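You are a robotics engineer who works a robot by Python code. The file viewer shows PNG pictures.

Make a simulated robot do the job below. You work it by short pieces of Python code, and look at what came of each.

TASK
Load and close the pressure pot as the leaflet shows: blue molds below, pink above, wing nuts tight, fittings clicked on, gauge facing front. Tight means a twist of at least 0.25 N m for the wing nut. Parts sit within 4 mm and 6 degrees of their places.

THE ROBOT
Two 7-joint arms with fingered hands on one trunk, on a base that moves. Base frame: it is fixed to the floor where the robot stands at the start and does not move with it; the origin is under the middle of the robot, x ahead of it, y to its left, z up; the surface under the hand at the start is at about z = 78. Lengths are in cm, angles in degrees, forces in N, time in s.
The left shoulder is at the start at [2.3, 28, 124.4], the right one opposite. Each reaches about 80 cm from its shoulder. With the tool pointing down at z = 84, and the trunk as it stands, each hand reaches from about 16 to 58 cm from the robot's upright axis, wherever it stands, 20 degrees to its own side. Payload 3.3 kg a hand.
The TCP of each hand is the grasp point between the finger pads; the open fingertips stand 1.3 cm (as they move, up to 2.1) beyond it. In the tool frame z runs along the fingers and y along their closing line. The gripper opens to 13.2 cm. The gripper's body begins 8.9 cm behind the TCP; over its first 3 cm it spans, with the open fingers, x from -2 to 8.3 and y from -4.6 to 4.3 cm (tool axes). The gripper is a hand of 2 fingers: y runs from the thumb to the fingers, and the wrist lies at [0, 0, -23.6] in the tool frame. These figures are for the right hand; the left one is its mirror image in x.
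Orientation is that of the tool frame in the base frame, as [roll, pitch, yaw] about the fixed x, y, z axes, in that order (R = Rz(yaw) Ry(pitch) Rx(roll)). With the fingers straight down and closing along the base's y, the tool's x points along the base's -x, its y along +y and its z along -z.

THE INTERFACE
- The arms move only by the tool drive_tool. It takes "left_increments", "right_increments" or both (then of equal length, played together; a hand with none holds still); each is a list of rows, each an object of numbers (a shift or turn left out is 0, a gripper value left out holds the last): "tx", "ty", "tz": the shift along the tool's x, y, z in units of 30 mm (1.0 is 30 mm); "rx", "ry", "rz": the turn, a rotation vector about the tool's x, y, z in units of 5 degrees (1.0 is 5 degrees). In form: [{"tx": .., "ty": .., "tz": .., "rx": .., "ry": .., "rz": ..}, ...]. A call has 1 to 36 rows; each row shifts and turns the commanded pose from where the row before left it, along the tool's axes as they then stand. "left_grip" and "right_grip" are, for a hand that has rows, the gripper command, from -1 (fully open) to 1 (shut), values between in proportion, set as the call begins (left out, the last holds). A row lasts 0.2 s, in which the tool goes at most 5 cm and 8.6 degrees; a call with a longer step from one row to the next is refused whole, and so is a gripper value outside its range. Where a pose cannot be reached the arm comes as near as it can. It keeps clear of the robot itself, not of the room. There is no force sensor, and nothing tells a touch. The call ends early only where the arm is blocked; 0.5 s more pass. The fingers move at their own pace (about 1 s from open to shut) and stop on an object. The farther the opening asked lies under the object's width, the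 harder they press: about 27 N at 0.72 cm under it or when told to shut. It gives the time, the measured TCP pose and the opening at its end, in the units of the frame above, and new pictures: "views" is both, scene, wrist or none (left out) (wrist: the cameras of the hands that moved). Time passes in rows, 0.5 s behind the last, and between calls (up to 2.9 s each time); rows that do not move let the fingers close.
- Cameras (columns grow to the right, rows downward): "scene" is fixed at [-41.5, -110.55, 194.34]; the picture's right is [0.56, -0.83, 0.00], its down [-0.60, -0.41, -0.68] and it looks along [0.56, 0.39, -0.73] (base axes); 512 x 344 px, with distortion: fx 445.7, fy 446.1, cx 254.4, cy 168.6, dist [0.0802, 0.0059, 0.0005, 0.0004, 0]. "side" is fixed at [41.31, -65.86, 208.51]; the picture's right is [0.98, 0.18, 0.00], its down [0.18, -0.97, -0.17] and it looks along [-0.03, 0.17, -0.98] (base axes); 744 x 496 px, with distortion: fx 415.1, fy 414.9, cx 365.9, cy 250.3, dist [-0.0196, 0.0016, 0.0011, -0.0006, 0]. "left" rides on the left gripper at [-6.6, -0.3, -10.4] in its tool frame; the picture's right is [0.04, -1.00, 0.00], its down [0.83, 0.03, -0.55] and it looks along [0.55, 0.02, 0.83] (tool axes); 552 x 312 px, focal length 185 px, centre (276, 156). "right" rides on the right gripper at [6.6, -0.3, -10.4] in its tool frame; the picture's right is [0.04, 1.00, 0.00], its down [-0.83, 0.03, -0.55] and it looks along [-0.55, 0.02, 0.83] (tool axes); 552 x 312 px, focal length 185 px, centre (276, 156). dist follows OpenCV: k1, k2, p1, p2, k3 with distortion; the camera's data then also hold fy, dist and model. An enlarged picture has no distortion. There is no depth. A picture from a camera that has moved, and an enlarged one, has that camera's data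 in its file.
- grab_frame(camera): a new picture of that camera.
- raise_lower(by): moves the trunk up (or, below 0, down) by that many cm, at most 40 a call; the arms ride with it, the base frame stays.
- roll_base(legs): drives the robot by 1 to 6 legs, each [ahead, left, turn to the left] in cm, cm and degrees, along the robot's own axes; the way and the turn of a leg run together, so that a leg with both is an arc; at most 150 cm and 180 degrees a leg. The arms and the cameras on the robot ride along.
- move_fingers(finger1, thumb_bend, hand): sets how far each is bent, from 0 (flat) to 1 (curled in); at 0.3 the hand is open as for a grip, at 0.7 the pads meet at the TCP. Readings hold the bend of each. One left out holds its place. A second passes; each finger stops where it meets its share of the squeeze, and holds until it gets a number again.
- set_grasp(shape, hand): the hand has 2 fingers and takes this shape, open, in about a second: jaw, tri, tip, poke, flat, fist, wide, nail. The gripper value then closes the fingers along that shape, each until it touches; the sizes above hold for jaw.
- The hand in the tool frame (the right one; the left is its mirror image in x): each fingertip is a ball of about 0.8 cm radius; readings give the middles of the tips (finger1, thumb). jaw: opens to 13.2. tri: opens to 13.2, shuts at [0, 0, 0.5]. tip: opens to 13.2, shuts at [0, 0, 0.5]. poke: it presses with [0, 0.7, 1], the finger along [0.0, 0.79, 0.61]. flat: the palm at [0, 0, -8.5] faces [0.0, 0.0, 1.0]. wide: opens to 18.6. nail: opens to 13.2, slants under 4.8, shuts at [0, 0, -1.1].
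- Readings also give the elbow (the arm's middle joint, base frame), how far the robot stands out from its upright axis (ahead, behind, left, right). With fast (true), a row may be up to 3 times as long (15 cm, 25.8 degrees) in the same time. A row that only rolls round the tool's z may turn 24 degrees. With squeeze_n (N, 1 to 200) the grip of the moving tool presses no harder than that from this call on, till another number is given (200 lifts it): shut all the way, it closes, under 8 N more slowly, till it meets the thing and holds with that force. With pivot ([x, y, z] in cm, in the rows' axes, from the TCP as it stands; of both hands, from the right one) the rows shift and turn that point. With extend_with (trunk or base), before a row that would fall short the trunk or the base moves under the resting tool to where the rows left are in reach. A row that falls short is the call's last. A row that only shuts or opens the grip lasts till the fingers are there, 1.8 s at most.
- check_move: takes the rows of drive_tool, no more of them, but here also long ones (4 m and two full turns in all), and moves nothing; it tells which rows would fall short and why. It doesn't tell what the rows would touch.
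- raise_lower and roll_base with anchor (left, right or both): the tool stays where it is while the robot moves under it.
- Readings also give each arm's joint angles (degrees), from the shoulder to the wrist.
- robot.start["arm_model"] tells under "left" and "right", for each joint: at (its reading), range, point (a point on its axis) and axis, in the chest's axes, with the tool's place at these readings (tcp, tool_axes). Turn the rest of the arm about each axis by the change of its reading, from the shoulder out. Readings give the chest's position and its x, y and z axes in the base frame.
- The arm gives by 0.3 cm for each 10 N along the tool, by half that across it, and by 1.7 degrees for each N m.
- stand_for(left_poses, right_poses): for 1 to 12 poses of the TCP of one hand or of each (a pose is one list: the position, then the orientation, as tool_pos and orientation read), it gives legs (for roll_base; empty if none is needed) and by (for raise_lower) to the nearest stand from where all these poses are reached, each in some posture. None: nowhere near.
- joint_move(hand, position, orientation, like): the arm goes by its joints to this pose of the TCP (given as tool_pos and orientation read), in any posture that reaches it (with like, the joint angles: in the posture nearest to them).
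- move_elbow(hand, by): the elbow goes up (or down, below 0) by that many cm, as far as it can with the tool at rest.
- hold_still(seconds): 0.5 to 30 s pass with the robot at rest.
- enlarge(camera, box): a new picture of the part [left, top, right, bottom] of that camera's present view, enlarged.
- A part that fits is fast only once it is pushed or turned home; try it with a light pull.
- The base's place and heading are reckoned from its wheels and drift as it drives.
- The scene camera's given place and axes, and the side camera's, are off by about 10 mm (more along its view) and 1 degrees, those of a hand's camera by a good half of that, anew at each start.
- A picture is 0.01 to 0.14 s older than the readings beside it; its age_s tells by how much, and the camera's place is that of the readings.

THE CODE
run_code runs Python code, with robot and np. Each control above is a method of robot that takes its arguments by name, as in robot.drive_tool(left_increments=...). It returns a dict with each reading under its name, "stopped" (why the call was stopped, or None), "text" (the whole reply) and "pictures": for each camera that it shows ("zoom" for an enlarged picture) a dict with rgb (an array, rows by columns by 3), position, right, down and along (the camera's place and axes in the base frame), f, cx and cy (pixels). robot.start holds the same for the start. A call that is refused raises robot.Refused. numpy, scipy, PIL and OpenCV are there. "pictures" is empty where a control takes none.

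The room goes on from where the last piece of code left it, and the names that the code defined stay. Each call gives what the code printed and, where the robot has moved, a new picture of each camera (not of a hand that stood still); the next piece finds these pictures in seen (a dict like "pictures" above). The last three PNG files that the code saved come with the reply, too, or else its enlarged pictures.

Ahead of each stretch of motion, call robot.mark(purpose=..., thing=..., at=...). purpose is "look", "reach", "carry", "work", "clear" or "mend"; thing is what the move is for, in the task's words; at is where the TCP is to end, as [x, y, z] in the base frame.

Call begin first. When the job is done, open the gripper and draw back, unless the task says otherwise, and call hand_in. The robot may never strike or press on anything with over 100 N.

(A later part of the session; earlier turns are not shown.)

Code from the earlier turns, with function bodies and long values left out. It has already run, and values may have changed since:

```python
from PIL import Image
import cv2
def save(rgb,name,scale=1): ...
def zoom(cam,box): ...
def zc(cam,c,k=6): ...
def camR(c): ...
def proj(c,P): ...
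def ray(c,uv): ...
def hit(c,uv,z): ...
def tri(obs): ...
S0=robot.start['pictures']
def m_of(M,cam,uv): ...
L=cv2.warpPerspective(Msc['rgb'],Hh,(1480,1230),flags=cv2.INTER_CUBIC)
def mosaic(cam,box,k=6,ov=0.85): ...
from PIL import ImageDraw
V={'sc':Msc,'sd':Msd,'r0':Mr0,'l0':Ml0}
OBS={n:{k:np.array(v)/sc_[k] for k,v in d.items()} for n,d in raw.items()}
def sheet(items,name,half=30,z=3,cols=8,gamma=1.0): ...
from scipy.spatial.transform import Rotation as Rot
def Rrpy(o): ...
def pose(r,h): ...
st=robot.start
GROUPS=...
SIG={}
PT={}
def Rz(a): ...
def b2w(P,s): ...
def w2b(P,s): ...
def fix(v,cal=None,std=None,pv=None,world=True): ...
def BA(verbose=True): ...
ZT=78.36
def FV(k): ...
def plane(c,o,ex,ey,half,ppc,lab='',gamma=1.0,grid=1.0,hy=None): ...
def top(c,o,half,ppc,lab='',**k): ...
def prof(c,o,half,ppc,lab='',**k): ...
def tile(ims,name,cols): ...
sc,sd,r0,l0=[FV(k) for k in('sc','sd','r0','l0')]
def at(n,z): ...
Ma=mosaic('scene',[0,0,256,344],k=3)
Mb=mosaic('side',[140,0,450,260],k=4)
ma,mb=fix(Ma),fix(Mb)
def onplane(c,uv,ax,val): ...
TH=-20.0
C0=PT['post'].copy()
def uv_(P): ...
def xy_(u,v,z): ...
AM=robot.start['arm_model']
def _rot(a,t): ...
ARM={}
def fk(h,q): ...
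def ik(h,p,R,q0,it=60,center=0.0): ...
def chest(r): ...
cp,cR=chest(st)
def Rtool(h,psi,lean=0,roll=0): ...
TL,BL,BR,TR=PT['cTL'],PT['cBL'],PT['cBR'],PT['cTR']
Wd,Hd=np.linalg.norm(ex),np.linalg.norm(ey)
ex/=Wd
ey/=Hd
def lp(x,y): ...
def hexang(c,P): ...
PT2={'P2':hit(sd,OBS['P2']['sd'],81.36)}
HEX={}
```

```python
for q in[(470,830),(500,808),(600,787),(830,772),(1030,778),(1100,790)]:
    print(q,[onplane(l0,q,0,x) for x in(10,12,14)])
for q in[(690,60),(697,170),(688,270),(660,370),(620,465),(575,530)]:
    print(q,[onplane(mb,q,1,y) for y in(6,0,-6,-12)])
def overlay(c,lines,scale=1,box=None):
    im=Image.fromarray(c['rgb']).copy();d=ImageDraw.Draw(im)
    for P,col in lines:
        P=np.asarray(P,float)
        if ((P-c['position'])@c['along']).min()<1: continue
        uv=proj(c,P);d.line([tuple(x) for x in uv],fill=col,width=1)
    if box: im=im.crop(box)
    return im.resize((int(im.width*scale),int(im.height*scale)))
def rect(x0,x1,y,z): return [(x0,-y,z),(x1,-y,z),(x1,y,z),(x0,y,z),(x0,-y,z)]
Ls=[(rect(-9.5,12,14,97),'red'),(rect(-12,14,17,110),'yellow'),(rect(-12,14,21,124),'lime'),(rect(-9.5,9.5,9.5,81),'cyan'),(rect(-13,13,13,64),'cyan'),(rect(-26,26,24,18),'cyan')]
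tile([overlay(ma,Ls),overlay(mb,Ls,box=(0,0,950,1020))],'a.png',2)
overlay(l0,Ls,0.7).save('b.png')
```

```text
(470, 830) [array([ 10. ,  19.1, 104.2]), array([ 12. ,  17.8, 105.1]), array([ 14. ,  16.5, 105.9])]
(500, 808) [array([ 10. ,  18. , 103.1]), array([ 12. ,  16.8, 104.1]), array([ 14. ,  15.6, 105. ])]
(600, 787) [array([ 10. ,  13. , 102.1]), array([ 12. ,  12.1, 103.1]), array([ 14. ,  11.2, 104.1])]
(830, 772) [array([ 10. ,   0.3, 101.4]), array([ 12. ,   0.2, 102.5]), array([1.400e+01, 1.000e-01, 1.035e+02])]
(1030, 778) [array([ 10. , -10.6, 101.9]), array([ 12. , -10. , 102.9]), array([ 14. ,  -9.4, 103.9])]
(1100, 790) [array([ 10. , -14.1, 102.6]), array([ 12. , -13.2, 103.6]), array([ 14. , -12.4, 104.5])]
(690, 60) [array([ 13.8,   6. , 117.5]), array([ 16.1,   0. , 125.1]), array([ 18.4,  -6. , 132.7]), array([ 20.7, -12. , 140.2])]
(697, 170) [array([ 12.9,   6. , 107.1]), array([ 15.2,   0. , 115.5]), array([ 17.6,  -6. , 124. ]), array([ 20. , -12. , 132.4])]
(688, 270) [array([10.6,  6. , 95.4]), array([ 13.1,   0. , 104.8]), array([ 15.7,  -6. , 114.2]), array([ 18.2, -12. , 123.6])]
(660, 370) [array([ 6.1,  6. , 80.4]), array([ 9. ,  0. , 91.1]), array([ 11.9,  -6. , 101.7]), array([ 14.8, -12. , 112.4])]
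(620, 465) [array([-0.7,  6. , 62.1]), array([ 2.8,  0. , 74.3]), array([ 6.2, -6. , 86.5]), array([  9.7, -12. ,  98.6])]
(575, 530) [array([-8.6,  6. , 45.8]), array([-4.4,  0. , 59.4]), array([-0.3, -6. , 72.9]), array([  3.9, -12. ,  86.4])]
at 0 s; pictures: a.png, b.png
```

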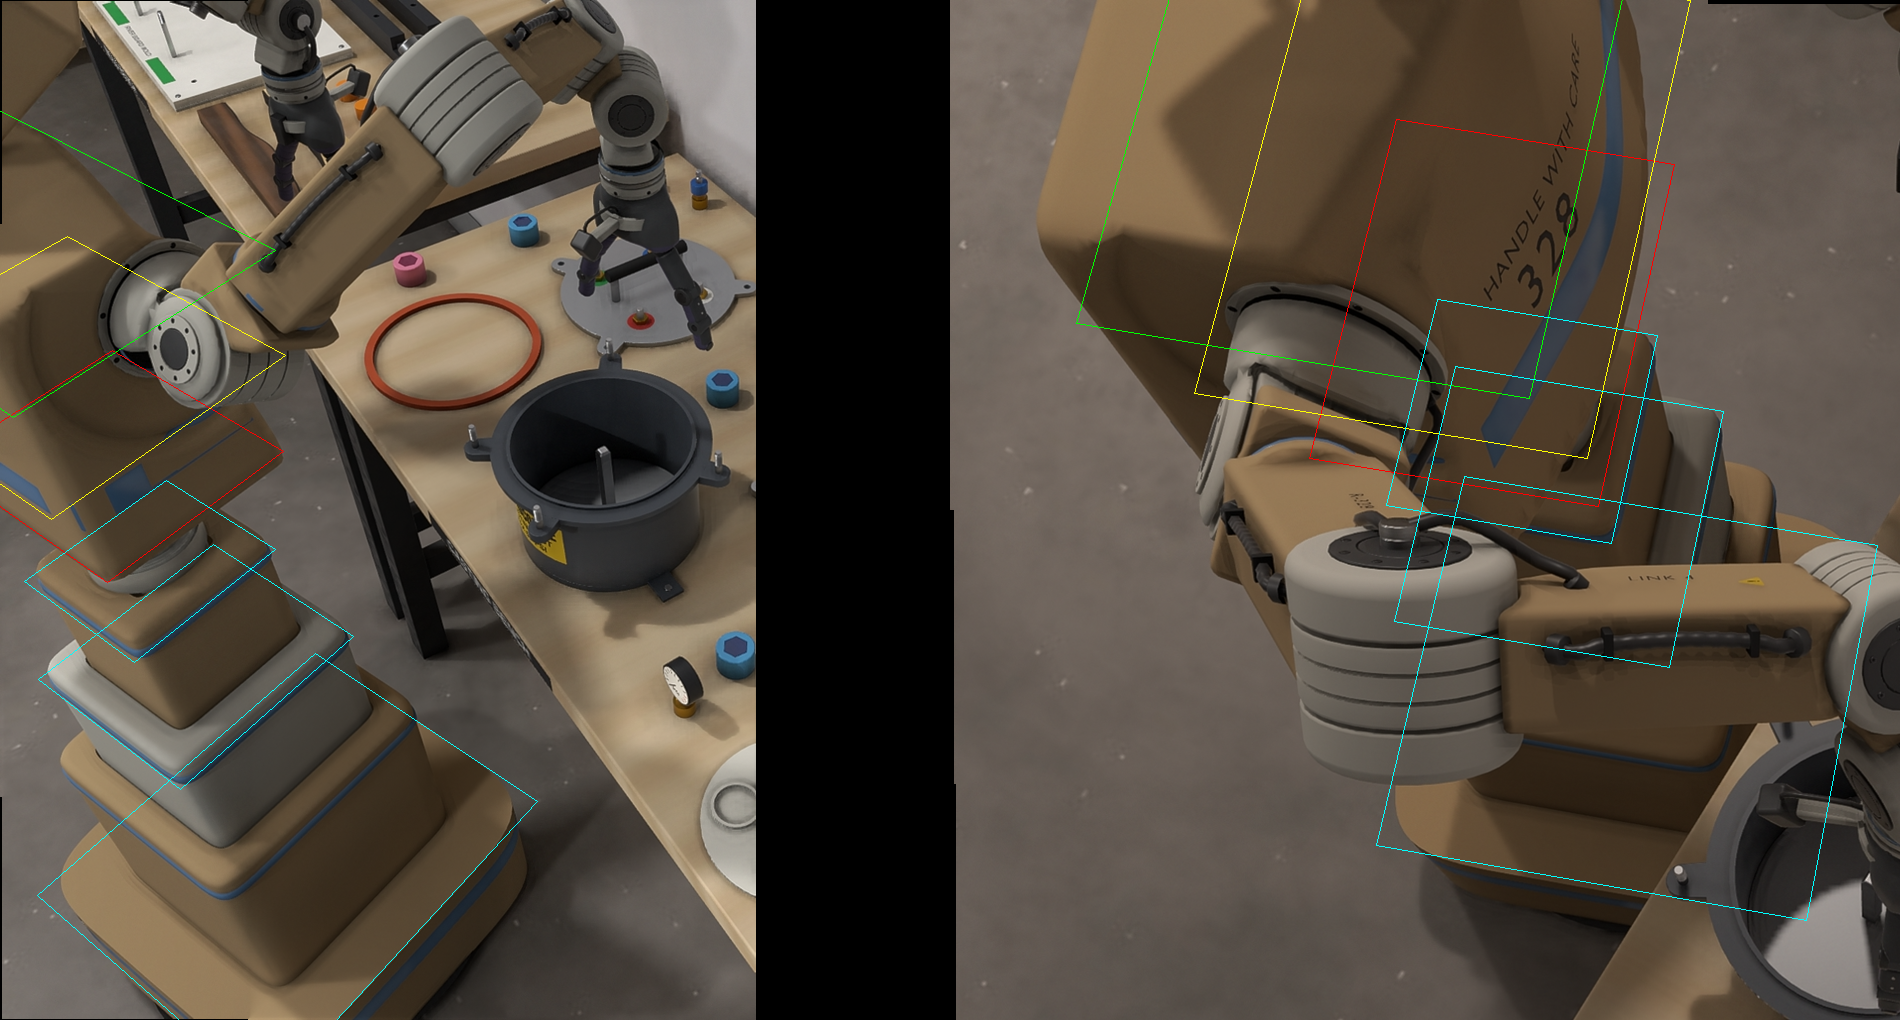

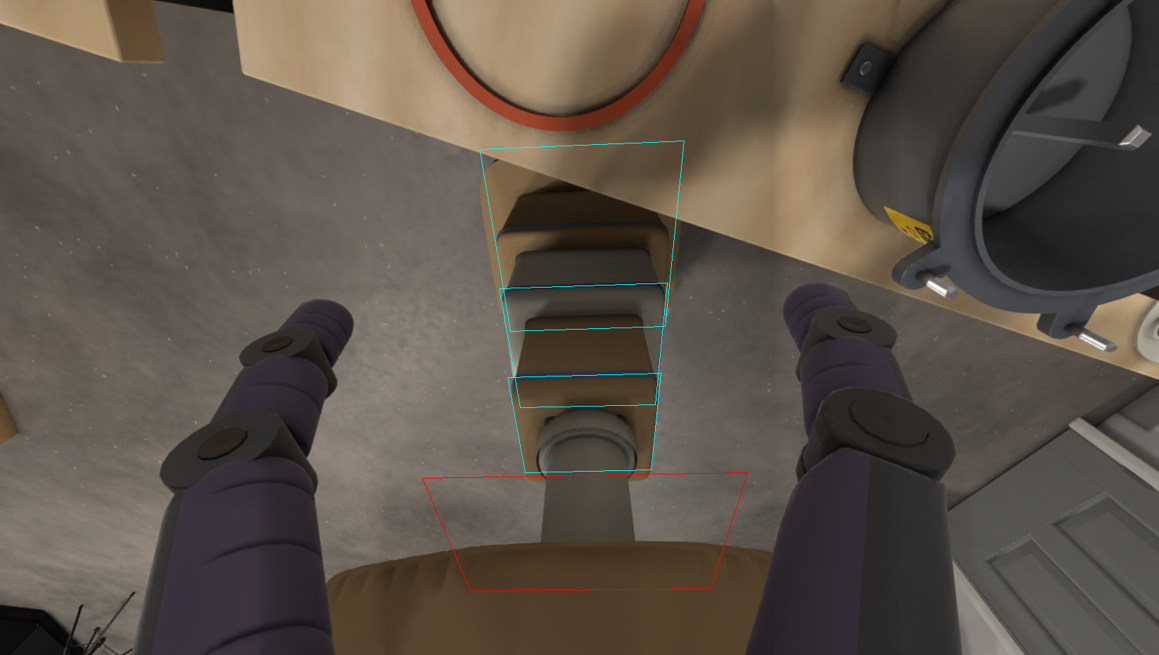

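```python
LAST={k:v for k,v in st.items()}
CMD={h:pose(st,h) for h in('left','right')}; OFF={h:(np.zeros(3),np.eye(3)) for h in CMD}
STAND=0
def Rof(h,w):  # w=[psi,ax,ay]; (ax,ay): direction and degrees by which the hand leans
    a=np.radians([-w[2],w[1],0]); return Rot.from_rotvec(a).as_matrix()@Rtool(h,w[0])
def wof(h,R,near=None):
    up=-R[:,2];ax=np.cross([0,0,1.],up);s=np.linalg.norm(ax);an=np.arctan2(s,up[2]);rv=ax/s*an if s>1e-9 else np.zeros(3)
    R0=Rot.from_rotvec(-rv).as_matrix()@R;c=R0[:,0]*(1 if h=='right' else -1);psi=np.degrees(np.arctan2(c[1],c[0]))
    if near is not None: psi=near+(psi-near+180)%360-180
    return np.array([psi,np.degrees(rv[1]),-np.degrees(rv[0])])
PSI={'right':180.,'left':0.}
def cur(h):
    p,R=CMD[h];p=p+OFF[h][0];R=OFF[h][1]@R
    return np.r_[p,wof(h,R,PSI[h])]
def meas(h):
    p,R=pose(LAST,h);return np.r_[p,wof(h,R,PSI[h])]
def sync(h):   # in free air: take the reading as the truth
    p,R=pose(LAST,h);OFF[h]=(p-CMD[h][0],R@CMD[h][1].T)
def reset(h,near=None):
    CMD[h]=pose(LAST,h);OFF[h]=(np.zeros(3),np.eye(3));PSI[h]=wof(h,CMD[h][1],PSI[h] if near is None else near)[0]
def plan(h,wps,v=4.0,rad=4.0,acc=1.3,w=7.8,start=None):
    # wps: [x,y,z,psi,ax,ay] or (that, speed in cm/row)
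    W=[cur(h) if start is None else np.array(start,float)];vs=[]
    for q in wps:
        s=v
        if isinstance(q,tuple): q,s=q
        q=np.array(q,float);q=np.r_[q,W[-1][len(q):]];W.append(q);vs.append(s)
    pts=[W[0]];sp=[vs[0]]
    def dist(a,b): return max(np.linalg.norm(a[:3]-b[:3]),np.linalg.norm(a[3:]-b[3:])*v/w,1e-6)
    def line(b,s):
        a=pts[-1];n=max(1,int(dist(a,b)/0.05))
        for t in np.arange(1,n+1)/n: pts.append(a+(b-a)*t);sp.append(s)
    for i in range(1,len(W)-1):
        a,b,c=W[i-1],W[i],W[i+1];d1,d2=dist(a,b),dist(b,c);r=min(rad,d1*.45,d2*.45)
        A=b+(a-b)*r/d1;C=b+(c-b)*r/d2;line(A,vs[i-1]);n=max(2,int(2*r/0.05))
        for t in np.arange(1,n+1)/n: pts.append((1-t)**2*A+2*t*(1-t)*b+t*t*C);sp.append(vs[i-1]*(1-t)+vs[i]*t)
    line(W[-1],vs[-1]);P=np.array(pts);sp=np.array(sp,float)
    ds=np.array([dist(a,b) for a,b in zip(P[:-1],P[1:])]);u=sp.copy();u[0]=u[-1]=min(0.25,sp.min())
    for i in range(1,len(u)): u[i]=min(u[i],np.sqrt(u[i-1]**2+2*acc*ds[i-1]))
    for i in range(len(u)-2,-1,-1): u[i]=min(u[i],np.sqrt(u[i+1]**2+2*acc*ds[i]))
    T=np.r_[0,np.cumsum(ds/((u[1:]+u[:-1])/2))];n=max(1,int(np.ceil(T[-1]-0.05)))
    tt=np.arange(1,n+1)/n*T[-1]
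    return np.array([np.interp(tt,T,P[:,j]) for j in range(6)]).T
def torows(h,path):
    p,R=CMD[h];rows=[];poses=[]
    for q in path:
        p2=q[:3]-OFF[h][0];R2=OFF[h][1].T@Rof(h,q[3:])
        d=R.T@(p2-p)/3;rv=Rot.from_matrix(R.T@R2).as_rotvec(degrees=True)/5
        rows.append({k:round(float(x),5) for k,x in zip(('tx','ty','tz','rx','ry','rz'),np.r_[d,rv])});p,R=p2,R2;poses.append((p,R))
    return rows,poses
def gripv(gap): return float(np.clip(1-gap/6.6,-1,1))
def upd(r):
    for k,v_ in r.items():
        if k!='pictures': LAST[k]=v_
def show(h):
    print(h,'t',LAST['time_s'],'meas',meas(h).round(2),'err',(meas(h)-cur(h)).round(2),'gap',LAST[h+'_finger_gap'],'q',LAST[h+'_joint angles'],'elb',LAST[h+'_elbow'])
def run(paths,gap=None,quiet=False,**kw):
    gap=gap or {};n=max(len(p) for p in paths.values());R_={}
    for h,p in paths.items():
        p=np.vstack([p]+[p[-1:]]*(n-len(p)));paths[h]=p;R_[h]=torows(h,p)
    for i in range(0,n,36):
        a=dict(kw)
        for h in paths:
            a[h+'_increments']=R_[h][0][i:i+36]
            if h in gap and i==0: a[h+'_grip']=gripv(gap[h])
        r=robot.drive_tool(**a);upd(r)
        for h in paths: j=min(i+36,n)-1;CMD[h]=R_[h][1][j];PSI[h]=paths[h][j][3]
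        if r['stopped']:
            print('STOPPED',r['stopped']);print(r['text'])
            for h in paths: show(h);reset(h)
            raise RuntimeError('stopped')
    if not quiet:
        for h in paths: show(h)
    return r
def go(h,wps,gap=None,squeeze=None,**k):
    kw={} if squeeze is None else {'squeeze_n':squeeze}
    return run({h:plan(h,wps,**k)},None if gap is None else {h:gap},**kw)
def grip(h,gap,squeeze=None):
    kw={} if squeeze is None else {'squeeze_n':squeeze}
    r=robot.drive_tool(**{h+'_increments':[{}],h+'_grip':gripv(gap)},**kw);upd(r)
    if r['stopped']: print('STOPPED',r['stopped'])
    show(h);print(' tips',LAST[h+'_fingertips'],'bend',LAST[h+'_bend']);return r
def check(h,path):
    if len(path)>36: path=path[np.unique(np.round(np.linspace(0,len(path)-1,36)).astype(int))]
    r=robot.check_move(**{h+'_increments':torows(h,path)[0]});print('check',len(path),r['text']);return r
def sim(h,path,q=None,ch=None,every=4):
    cp,cR=ch or chest(LAST);q=np.array(LAST[h+'_joint angles'] if q is None else q,float)
    for i,w_ in enumerate(path):
        q,e=ik(h,cR.T@(w_[:3]-cp),cR.T@Rof(h,w_[3:]),q)
        if every and (i%every==0 or i==len(path)-1 or e>0.1): print(i,w_.round(1),q.round(0),round(e,2),'elbow',(cp+cR@fk(h,q)[2][3]).round(0))
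    return q
def mark(p,t,at): robot.mark(purpose=p,thing=t,at=[round(float(x),1) for x in at[:3]])
T2=PT['T2']
pa=plan('right',[[T2[0]+5,T2[1]+8,100,180,0,0],[T2[0],T2[1],92,180,0,0],[T2[0],T2[1],82.25,180,0,0]])
print(len(pa));sim('right',pa);check('right',pa)
def circ(c,r,n=90): a=np.linspace(0,2*np.pi,n+1);return np.asarray(c,float)+r*np.c_[np.cos(a),np.sin(a),0*a]
tile([overlay(r0,[(circ(at('post',92.0),9.85),'red'),(circ(at('post',92.0),10.3),'red'),(circ(at('post',91.6),11.9),'yellow'),(circ(at('post',78.86),9.85),'lime')],scale=1.6,box=(820,0,1700,620))],'a.png',1)
tile([overlay(sc,[(circ(at('post',92.0),9.85),'red'),(circ(at('post',92.0),10.3),'red'),(circ(at('post',91.6),11.9),'yellow'),(circ(at('post',78.86),9.85),'lime')],scale=2.6,box=(340,400,900,850))],'b.png',1)
```

```text
17
0 [ 3.890e+01 -4.150e+01  1.095e+02  1.800e+02 -0.000e+00 -1.000e-01] [-31. 145.  22.  96. -60.  41.  44.] 0.02 elbow [ 17. -44. 144.]
4 [ 3.180e+01 -5.180e+01  1.057e+02  1.800e+02 -0.000e+00 -1.000e-01] [-18. 129.   5. 101. -64.  33.  28.] 0.0 elbow [ 11. -50. 141.]
8 [ 23.4 -64.  101.2 180.   -0.   -0. ] [ -1. 118. -23.  89. -65.  29.   0.] 0.0 elbow [  5. -54. 137.]
12 [ 16.7 -74.4  92.2 180.    0.    0. ] [-15. 105. -31.  60. -52.  35. -20.] 0.01 elbow [  6. -56. 130.]
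16 [ 16.2 -75.2  82.2 180.    0.    0. ] [-66. 104. -12.  55. -14.  39.   5.] 0.31 elbow [  9. -56. 124.]
check 17 every row is in reach
right fingertips at the last pose, as now bent (base frame): [[16.1, -67.8, 81.9], [16.1, -82.6, 81.9]]
at 0 s; pictures: scene, side, a.png, b.png
```

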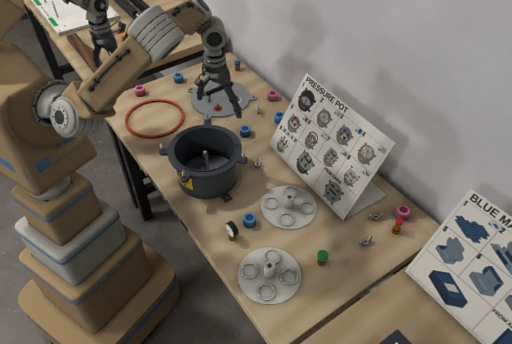

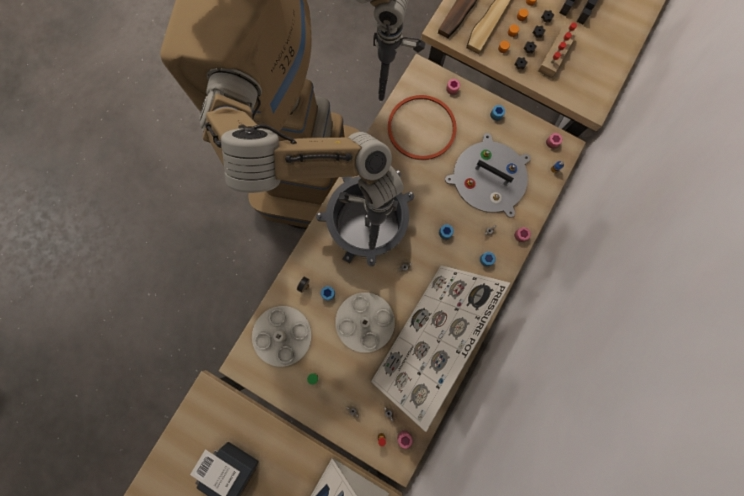

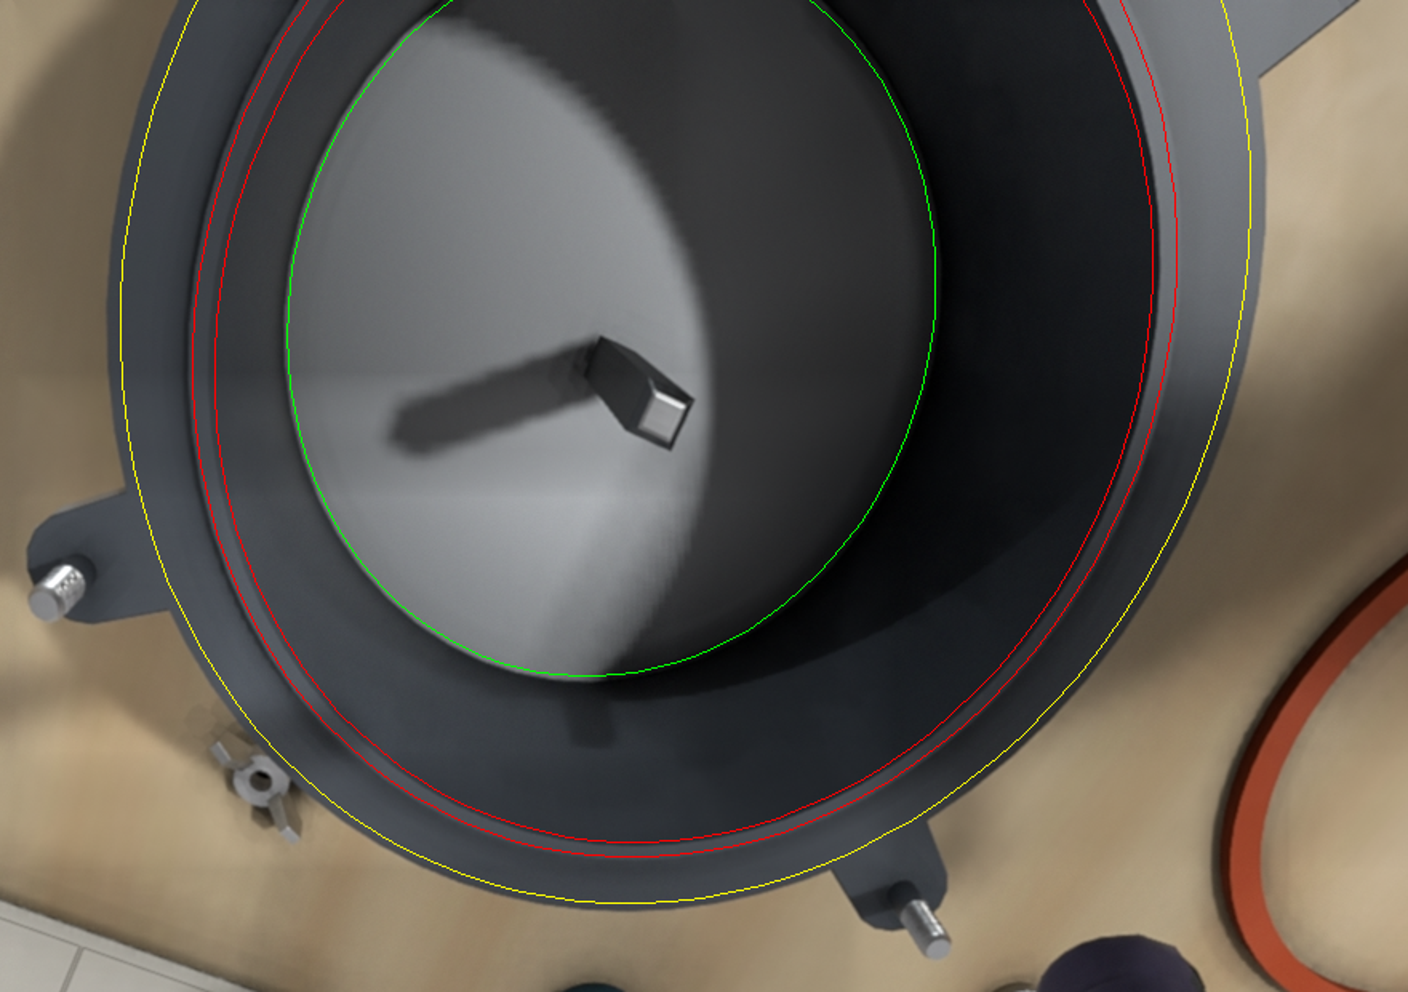

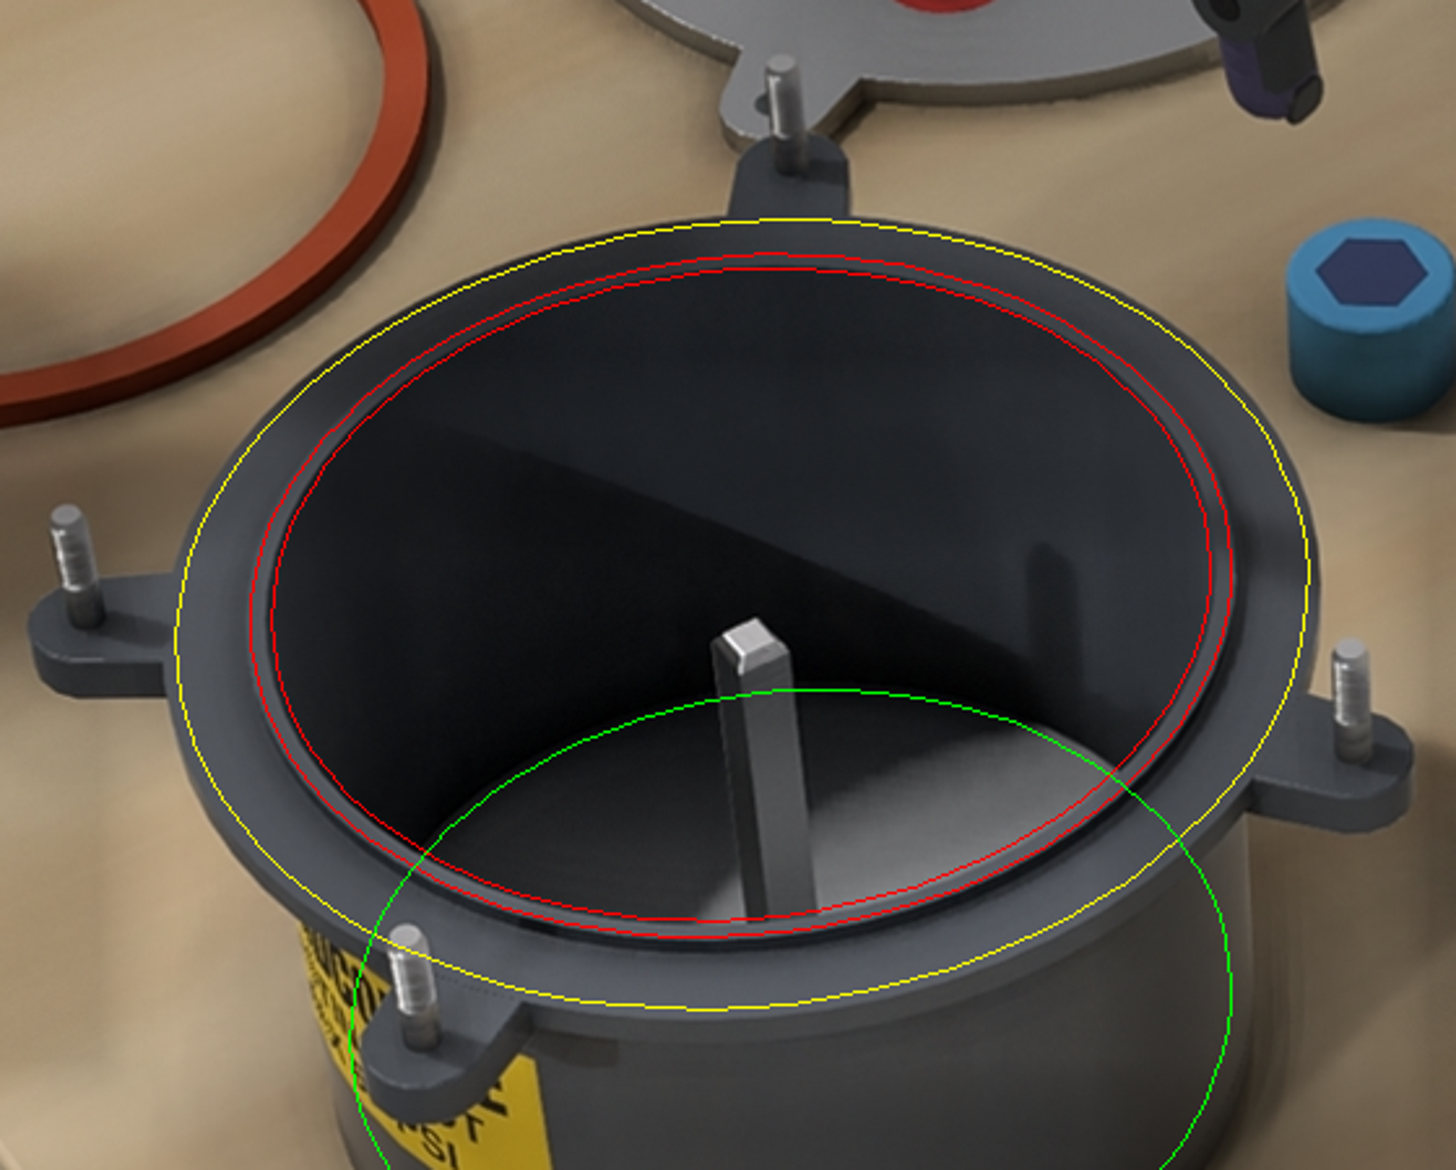

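```python
np.set_printoptions(suppress=True,linewidth=170)
mark('reach','lower tray',[T2[0],T2[1],82.25])
go('right',[[T2[0]+5,T2[1]+8,100,180,0,0],[T2[0],T2[1],92,180,0,0],[T2[0],T2[1],86.5,180,0,0]],gap=5.5)
print(LAST['text'])
```

```text
right t 3.9 meas [ 16.29 -75.54  86.36 180.     0.1   -0.2 ] err [ 0.12 -0.31 -0.14 -0.    0.1  -0.2 ] gap 5.49 q [-41.0, 100.9, -15.1, 54.2, -41.7, 37.0, -15.9] elb [7.38, -57.13, 126.21]
time_s: 3.9
left_tool_pos: [34.75, -0.26, 107.99]
left_orientation: [179.8, -0.2, 179.9]
left_finger_gap: 13.18
left_shape: jaw
left_bend: [0.3, 0.3]
left_fingertips: [[0.01, 7.42, 0.51], [0.01, -7.5, 0.55]]
left_joint angles: [126.5, -11.1, -104.7, 81.3, -73.4, 37.8, -86.5]
left_elbow: [25.68, 19.7, 139.95]
right_tool_pos: [16.29, -75.54, 86.36]
right_orientation: [179.8, -0.1, 180.0]
right_finger_gap: 5.49
right_shape: jaw
right_bend: [0.54, 0.53]
right_fingertips: [[0.01, 3.51, 0.57], [-0.01, -3.58, 0.52]]
right_joint angles: [-41.0, 100.9, -15.1, 54.2, -41.7, 37.0, -15.9]
right_elbow: [7.38, -57.13, 126.21]
right joints allow a turn about the tool's z of: [200.0, -210.0]
trunk travel left (down, up): [-52.5, 23.6]
robot x, y, heading: [-0.14, -0.05, -0.3]
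stands out: [43.8, 28.0, 33.7, 82.6]
chest position: [0.58, -0.41, 124.34]
chest axes: [[0.9999, 0.0, -0.0173], [0.0001, 1.0, 0.0033], [0.0173, -0.0033, 0.9998]]
at 4 s; pictures: scene, right, side
```

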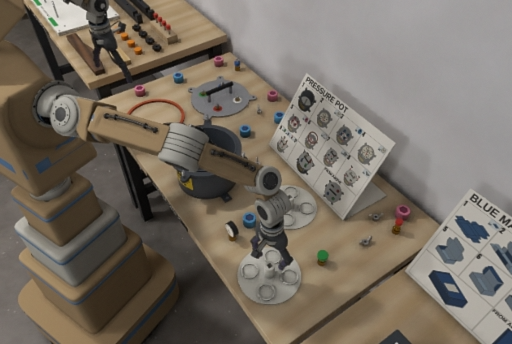

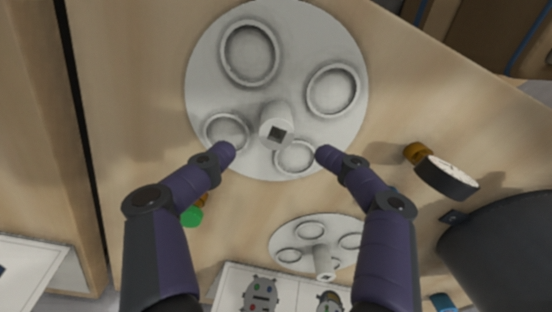

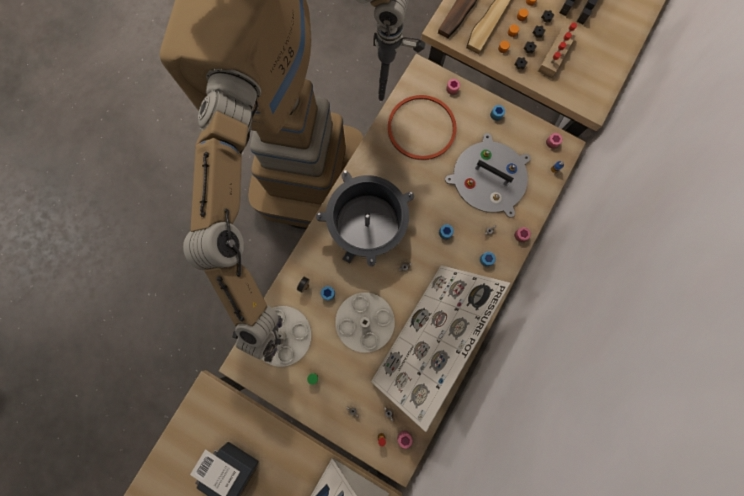

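```python
def snap(key,cam,box=None,k=4):
    W,H=S0[cam]['rgb'].shape[1],S0[cam]['rgb'].shape[0]
    m=mosaic(cam,box or [0,0,W,H],k=k);m['stand']=STAND
    if cam in('left','right'): m['tool']=pose(LAST,cam)
    V[key]=m;return fix(m)
def boxat(cam,P,rad):
    c=dict(S0[cam]) if cam in('scene','side') else dict(robot.grab_frame(camera=cam)['pictures'][cam])
    c['name']=cam;c['stand']=STAND;c=fix(c);P=np.atleast_2d(P)
    uv=np.vstack([proj(c,P+d) for d in rad*np.r_[np.eye(3),-np.eye(3)]]);W,H=c['rgb'].shape[1],c['rgb'].shape[0]
    return [max(0,uv[:,0].min()),max(0,uv[:,1].min()),min(W,uv[:,0].max()),min(H,uv[:,1].max())]
PRED={}
def pred(pairs,name='a.png',half=30,z=3,cols=8,gamma=.8):
    it=[]
    for k,ns in pairs:
        c=FV(k)
        for n in ns:
            uv=proj(c,PT[n]);PRED[n,k]=(uv,z)
            if (PT[n]-c['position'])@c['along']>0 and 0<uv[0]<c['rgb'].shape[1] and 0<uv[1]<c['rgb'].shape[0]: it.append((n+' '+k,c['rgb'],uv))
    sheet(it,name,half=half,z=z,cols=min(cols,len(it)),gamma=gamma)
def add(k,d):
    for n,o in d.items(): uv,z=PRED[n,k];OBS.setdefault(n,{})[k]=uv+np.array(o)/z
r1=snap('r1','right')
sd1=snap('sd1','side',[310,160,425,270],k=6); sc1=snap('sc1','scene',[185,55,262,125],k=6)
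pred([('r1',['T2','T1','Fg','cBR','cBL','foot','N2','B2','B3']),('sd1',['post','SFL','SFR','SBL','SBR']),('sc1',['Lg','Lw','Lr'])],half=40,cols=6)
save(r1['rgb'],'b.png',.7); save(sc1['rgb'],'c.png',2)
```

```text
at 4 s; pictures: a.png, b.png, c.png
```

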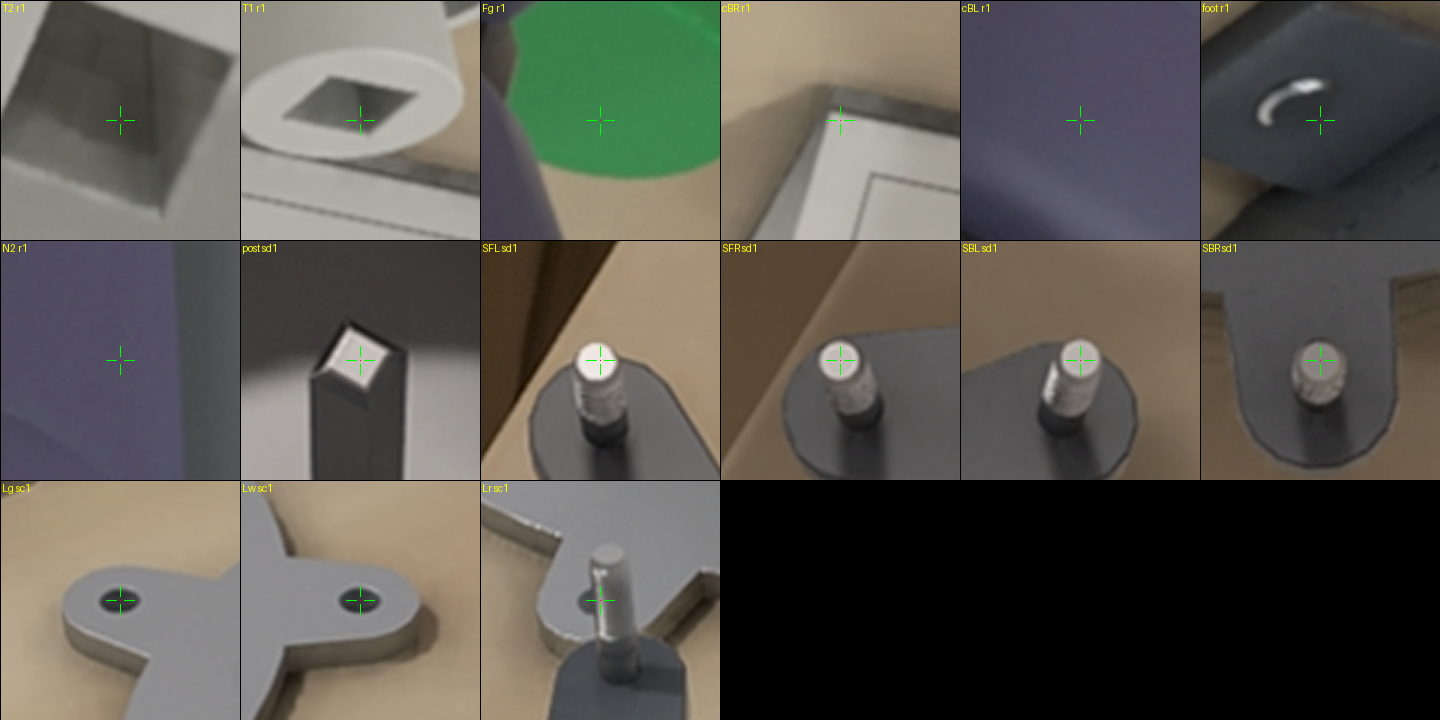

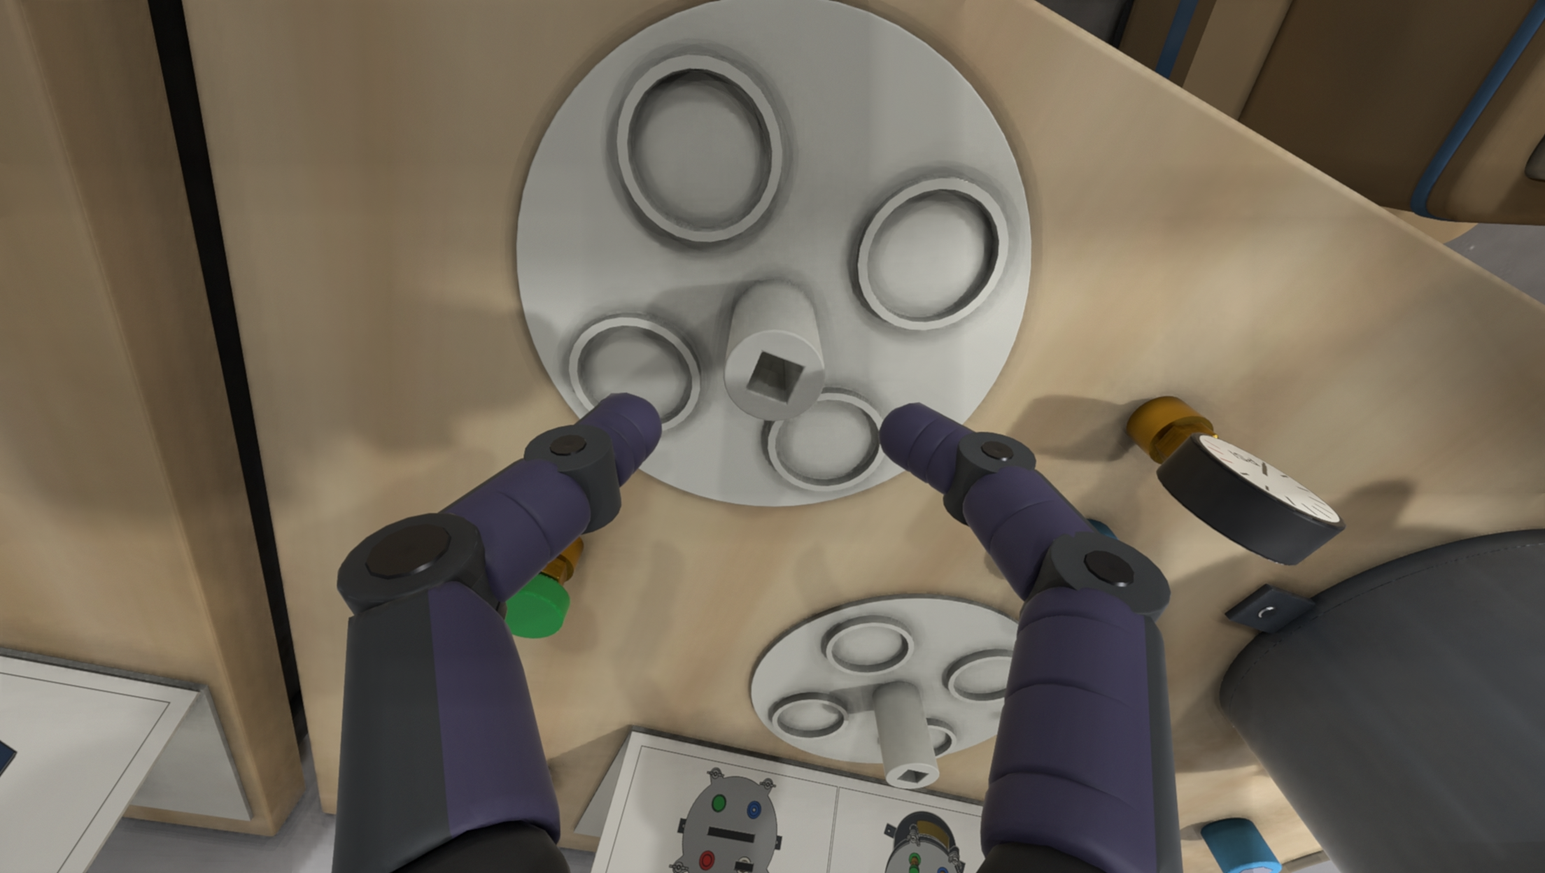

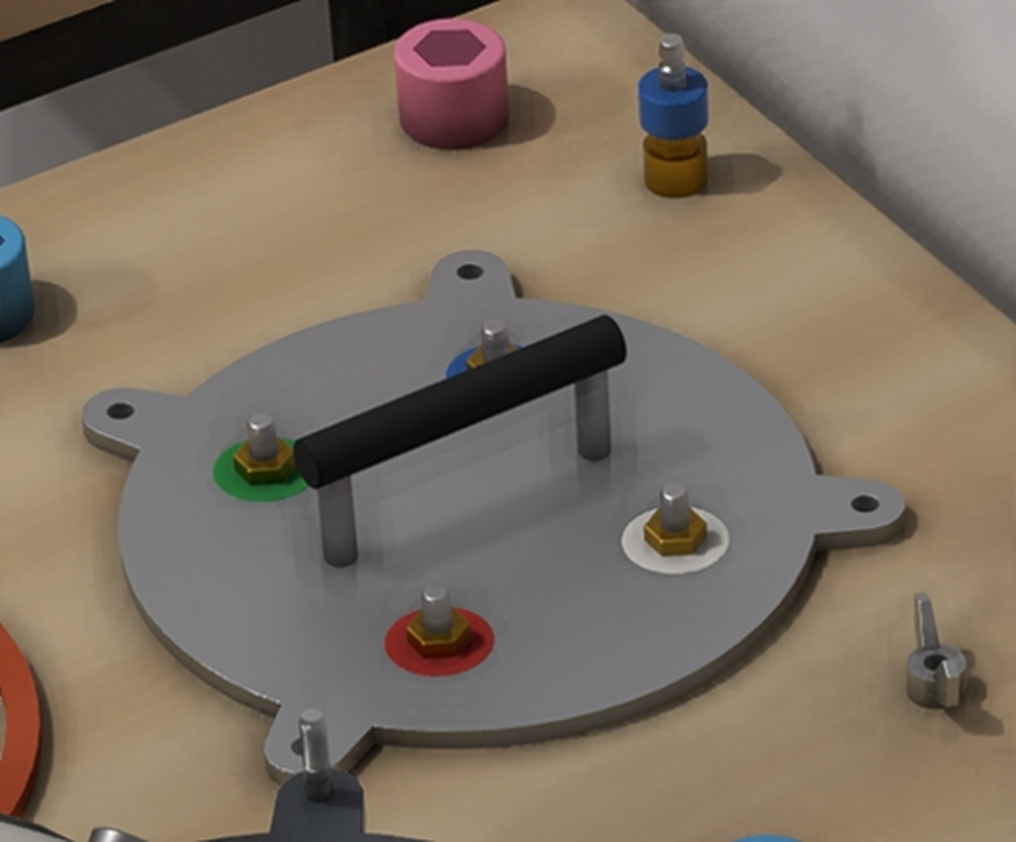

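```python
add('r1',{'T2':(-7,-17),'T1':(-9.5,-15),'cBR':(-10,-9),'foot':(-22,-14)});SIG['foot','r1']=3
add('sd1',{'post':(-1,-2),'SFL':(-4,1),'SFR':(-1,0),'SBL':(0,-1),'SBR':(0,1)})
for n,a,b in[('Lb',(470,271),(1102,371)),('Kg',(260,421),(961,353)),('Kr',(434,591),(901,459)),('Kw',(674,492),(997,511)),('Kb',(494,327),(1055,404)),('P2',(449,47),(1211,302))]:
    OBS[n]={'sc1':np.array(a)/2,'sd':np.array(b)/.6};PT[n]=tri([(FV(k),u) for k,u in OBS[n].items()])[0]
GROUPS[0].append('P2');GROUPS[3].append('Lb');GROUPS.append(['Kg','Kr','Kw','Kb'])
s=BA()
pred([('sc1',['Lb','Kg','Kr','Kw','Kb','P2']),('sd',['Lb','Kg','Kr','Kw','Kb','P2'])],half=30,z=4,cols=6)
def toolcam(k):
    c=fix(V[k],world=False);p,R=V[k]['tool'];o=dict(c);o.update(position=R.T@(c['position']-p),right=R.T@c['right'],down=R.T@c['down'],along=R.T@c['along']);return o
V['r0']['tool']=pose(st,'right');V['l0']['tool']=pose(st,'left')
tcm=toolcam('r1');print(tcm['position'].round(2))
print([onplane(tcm,np.array(q)/.7,0,1.05) for q in[(408,548),(567,445),(997,450),(1109,568)]],[onplane(tcm,np.array(q)/.7,0,0) for q in[(625,430),(915,438)]])
tcm=toolcam('r0');print([onplane(tcm,np.array(q)/.75,0,1.05) for q in[(425,592),(458,472),(1183,499),(1228,622)]])
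for n in('T2','post','T1','B4','Kg','Kr','Kw','Kb','Lg','Lb','Lw','Lr','P2'):print(n,PT[n].round(2),uv_(PT[n]).round(2))
```

```text
l0 3 rms 0.56 []
r0 17 rms 0.42 []
r1 4 rms 0.55 []
sc 28 rms 0.30 []
sc1 6 rms 0.39 []
sd 33 rms 0.27 []
sd1 5 rms 0.19 []
known l0 [ 4.7 -2.7]
known sd [-1.7 -1.8]
known l0 [ 0.7 -1.6]
known sc [1.1 1. ]
known r0 [-2.8 -2.9]
known sc [ 0.2 -1.4]
known sd [ 0.5 -4.3]
known r0 [-2.3  0.7]
scene [ 0.219 -0.225  0.442 -0.194  0.58   0.365  0.001] [0.27 0.18 0.41 0.07 0.11 0.08]
side [-0.117  0.5   -0.746  0.121  0.038 -0.487 -0.   ] [0.31 0.2  0.35 0.09 0.15 0.1 ]
left [ 0.46  -0.227  0.674  0.032  0.25   0.313  0.   ] [0.13 0.14 0.18 0.33 0.25 0.24]
right [ 0.159 -0.423 -0.297  0.25   0.154 -0.291  0.002] [0.08 0.08 0.13 0.12 0.12 0.12]
[  7.17  -0.07 -10.37]
[array([ 1. , -5.5, -4.7]), array([ 1. , -4. , -1.8]), array([ 1. ,  4.8, -1.5]), array([ 1. ,  5.5, -4.7])] [array([ 0. , -3.5,  0.4]), array([0. , 3.8, 0.5])]
[array([ 1. , -5.7, -4.8]), array([ 1. , -6.9, -1.8]), array([ 1. ,  6.8, -2. ]), array([ 1.1,  5.8, -5. ])]
T2 [ 16.11 -75.27  83.23] [ -5.37 -43.61  83.23]
post [ 36.08 -36.12  90.29] [ 0.    0.01 90.29]
T1 [ 40.76 -66.61  83.23] [ 14.83 -27.04  83.23]
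B4 [ 27.84 -59.91  81.26] [  0.4  -25.16  81.26]
Kg [70.66 -5.57 81.01] [22.06 40.55 81.01]
Kr [ 66.66 -16.47  81.02] [22.02 28.94 81.02]
Kw [ 75.69 -19.79  81.  ] [31.64 28.91 81.  ]
Kb [79.62 -8.92 81.01] [31.62 40.47 81.01]
Lg [70.43  0.94 78.85] [19.61 46.58 78.85]
Lb [84.17 -4.04 78.84] [34.22 46.6  78.84]
Lw [ 81.16 -23.88  78.84] [38.18 26.93 78.84]
Lr [ 59.93 -16.12  78.85] [15.58 26.96 78.85]
P2 [92.39  3.16 81.27] [39.49 56.19 81.27]
at 4 s; pictures: a.png
```

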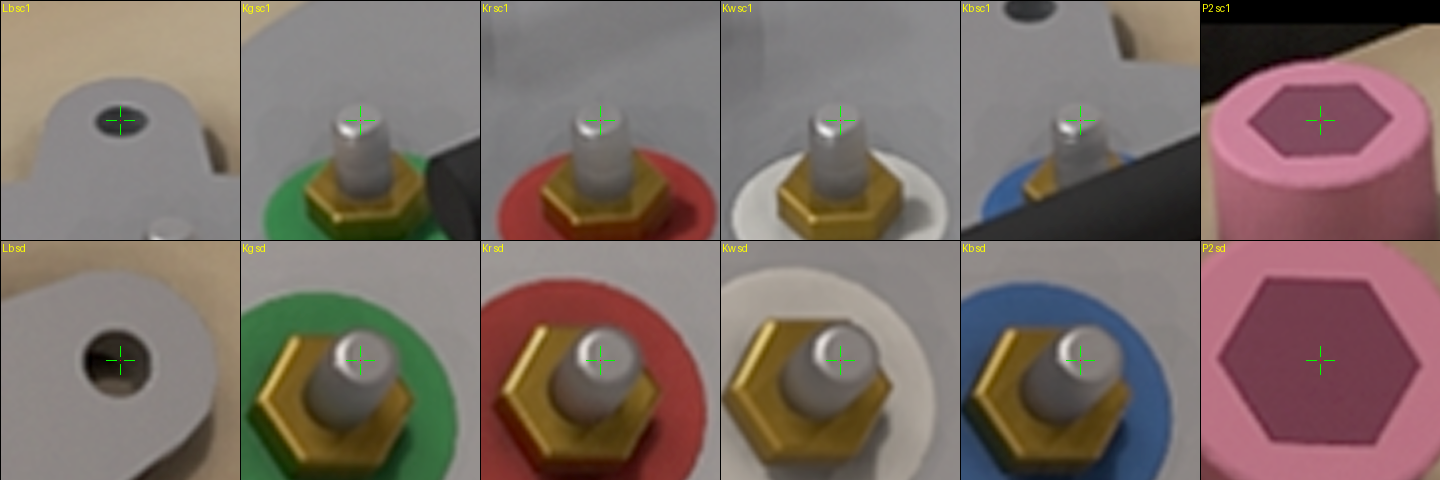

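```python
ZT=78.25;T2=PT['T2']
sync('right')
go('right',[[T2[0],T2[1],82.15,180,0,0]],v=2)
grip('right',0)
g1=snap('g1','right',[184,50,368,206],k=4)
save(g1['rgb'],'a.png',1.5)
print(hit(g1,proj(g1,T2),T2[2]))
```

```text
right t 5.2 meas [ 15.99 -75.22  82.07 180.2   -0.1    0.2 ] err [-0.12  0.05 -0.08  0.2  -0.1   0.2 ] gap 5.49 q [-64.7, 101.1, -3.1, 54.1, -26.5, 37.2, -5.2] elb [8.39, -56.5, 123.97]
right t 7.3 meas [ 15.98 -75.22  82.03 180.2   -0.1    0.2 ] err [-0.13  0.05 -0.12  0.2  -0.1   0.2 ] gap 2.5 q [-64.6, 101.0, -3.1, 54.1, -26.5, 37.2, -5.2] elb [8.39, -56.5, 123.97]
 tips [[0.01, 1.67, 0.44], [-0.04, -1.94, 0.37]] bend [0.65, 0.62]
[ 16.11270533 -75.27193556  83.23157524]
at 7 s; pictures: scene, right, side, a.png
```

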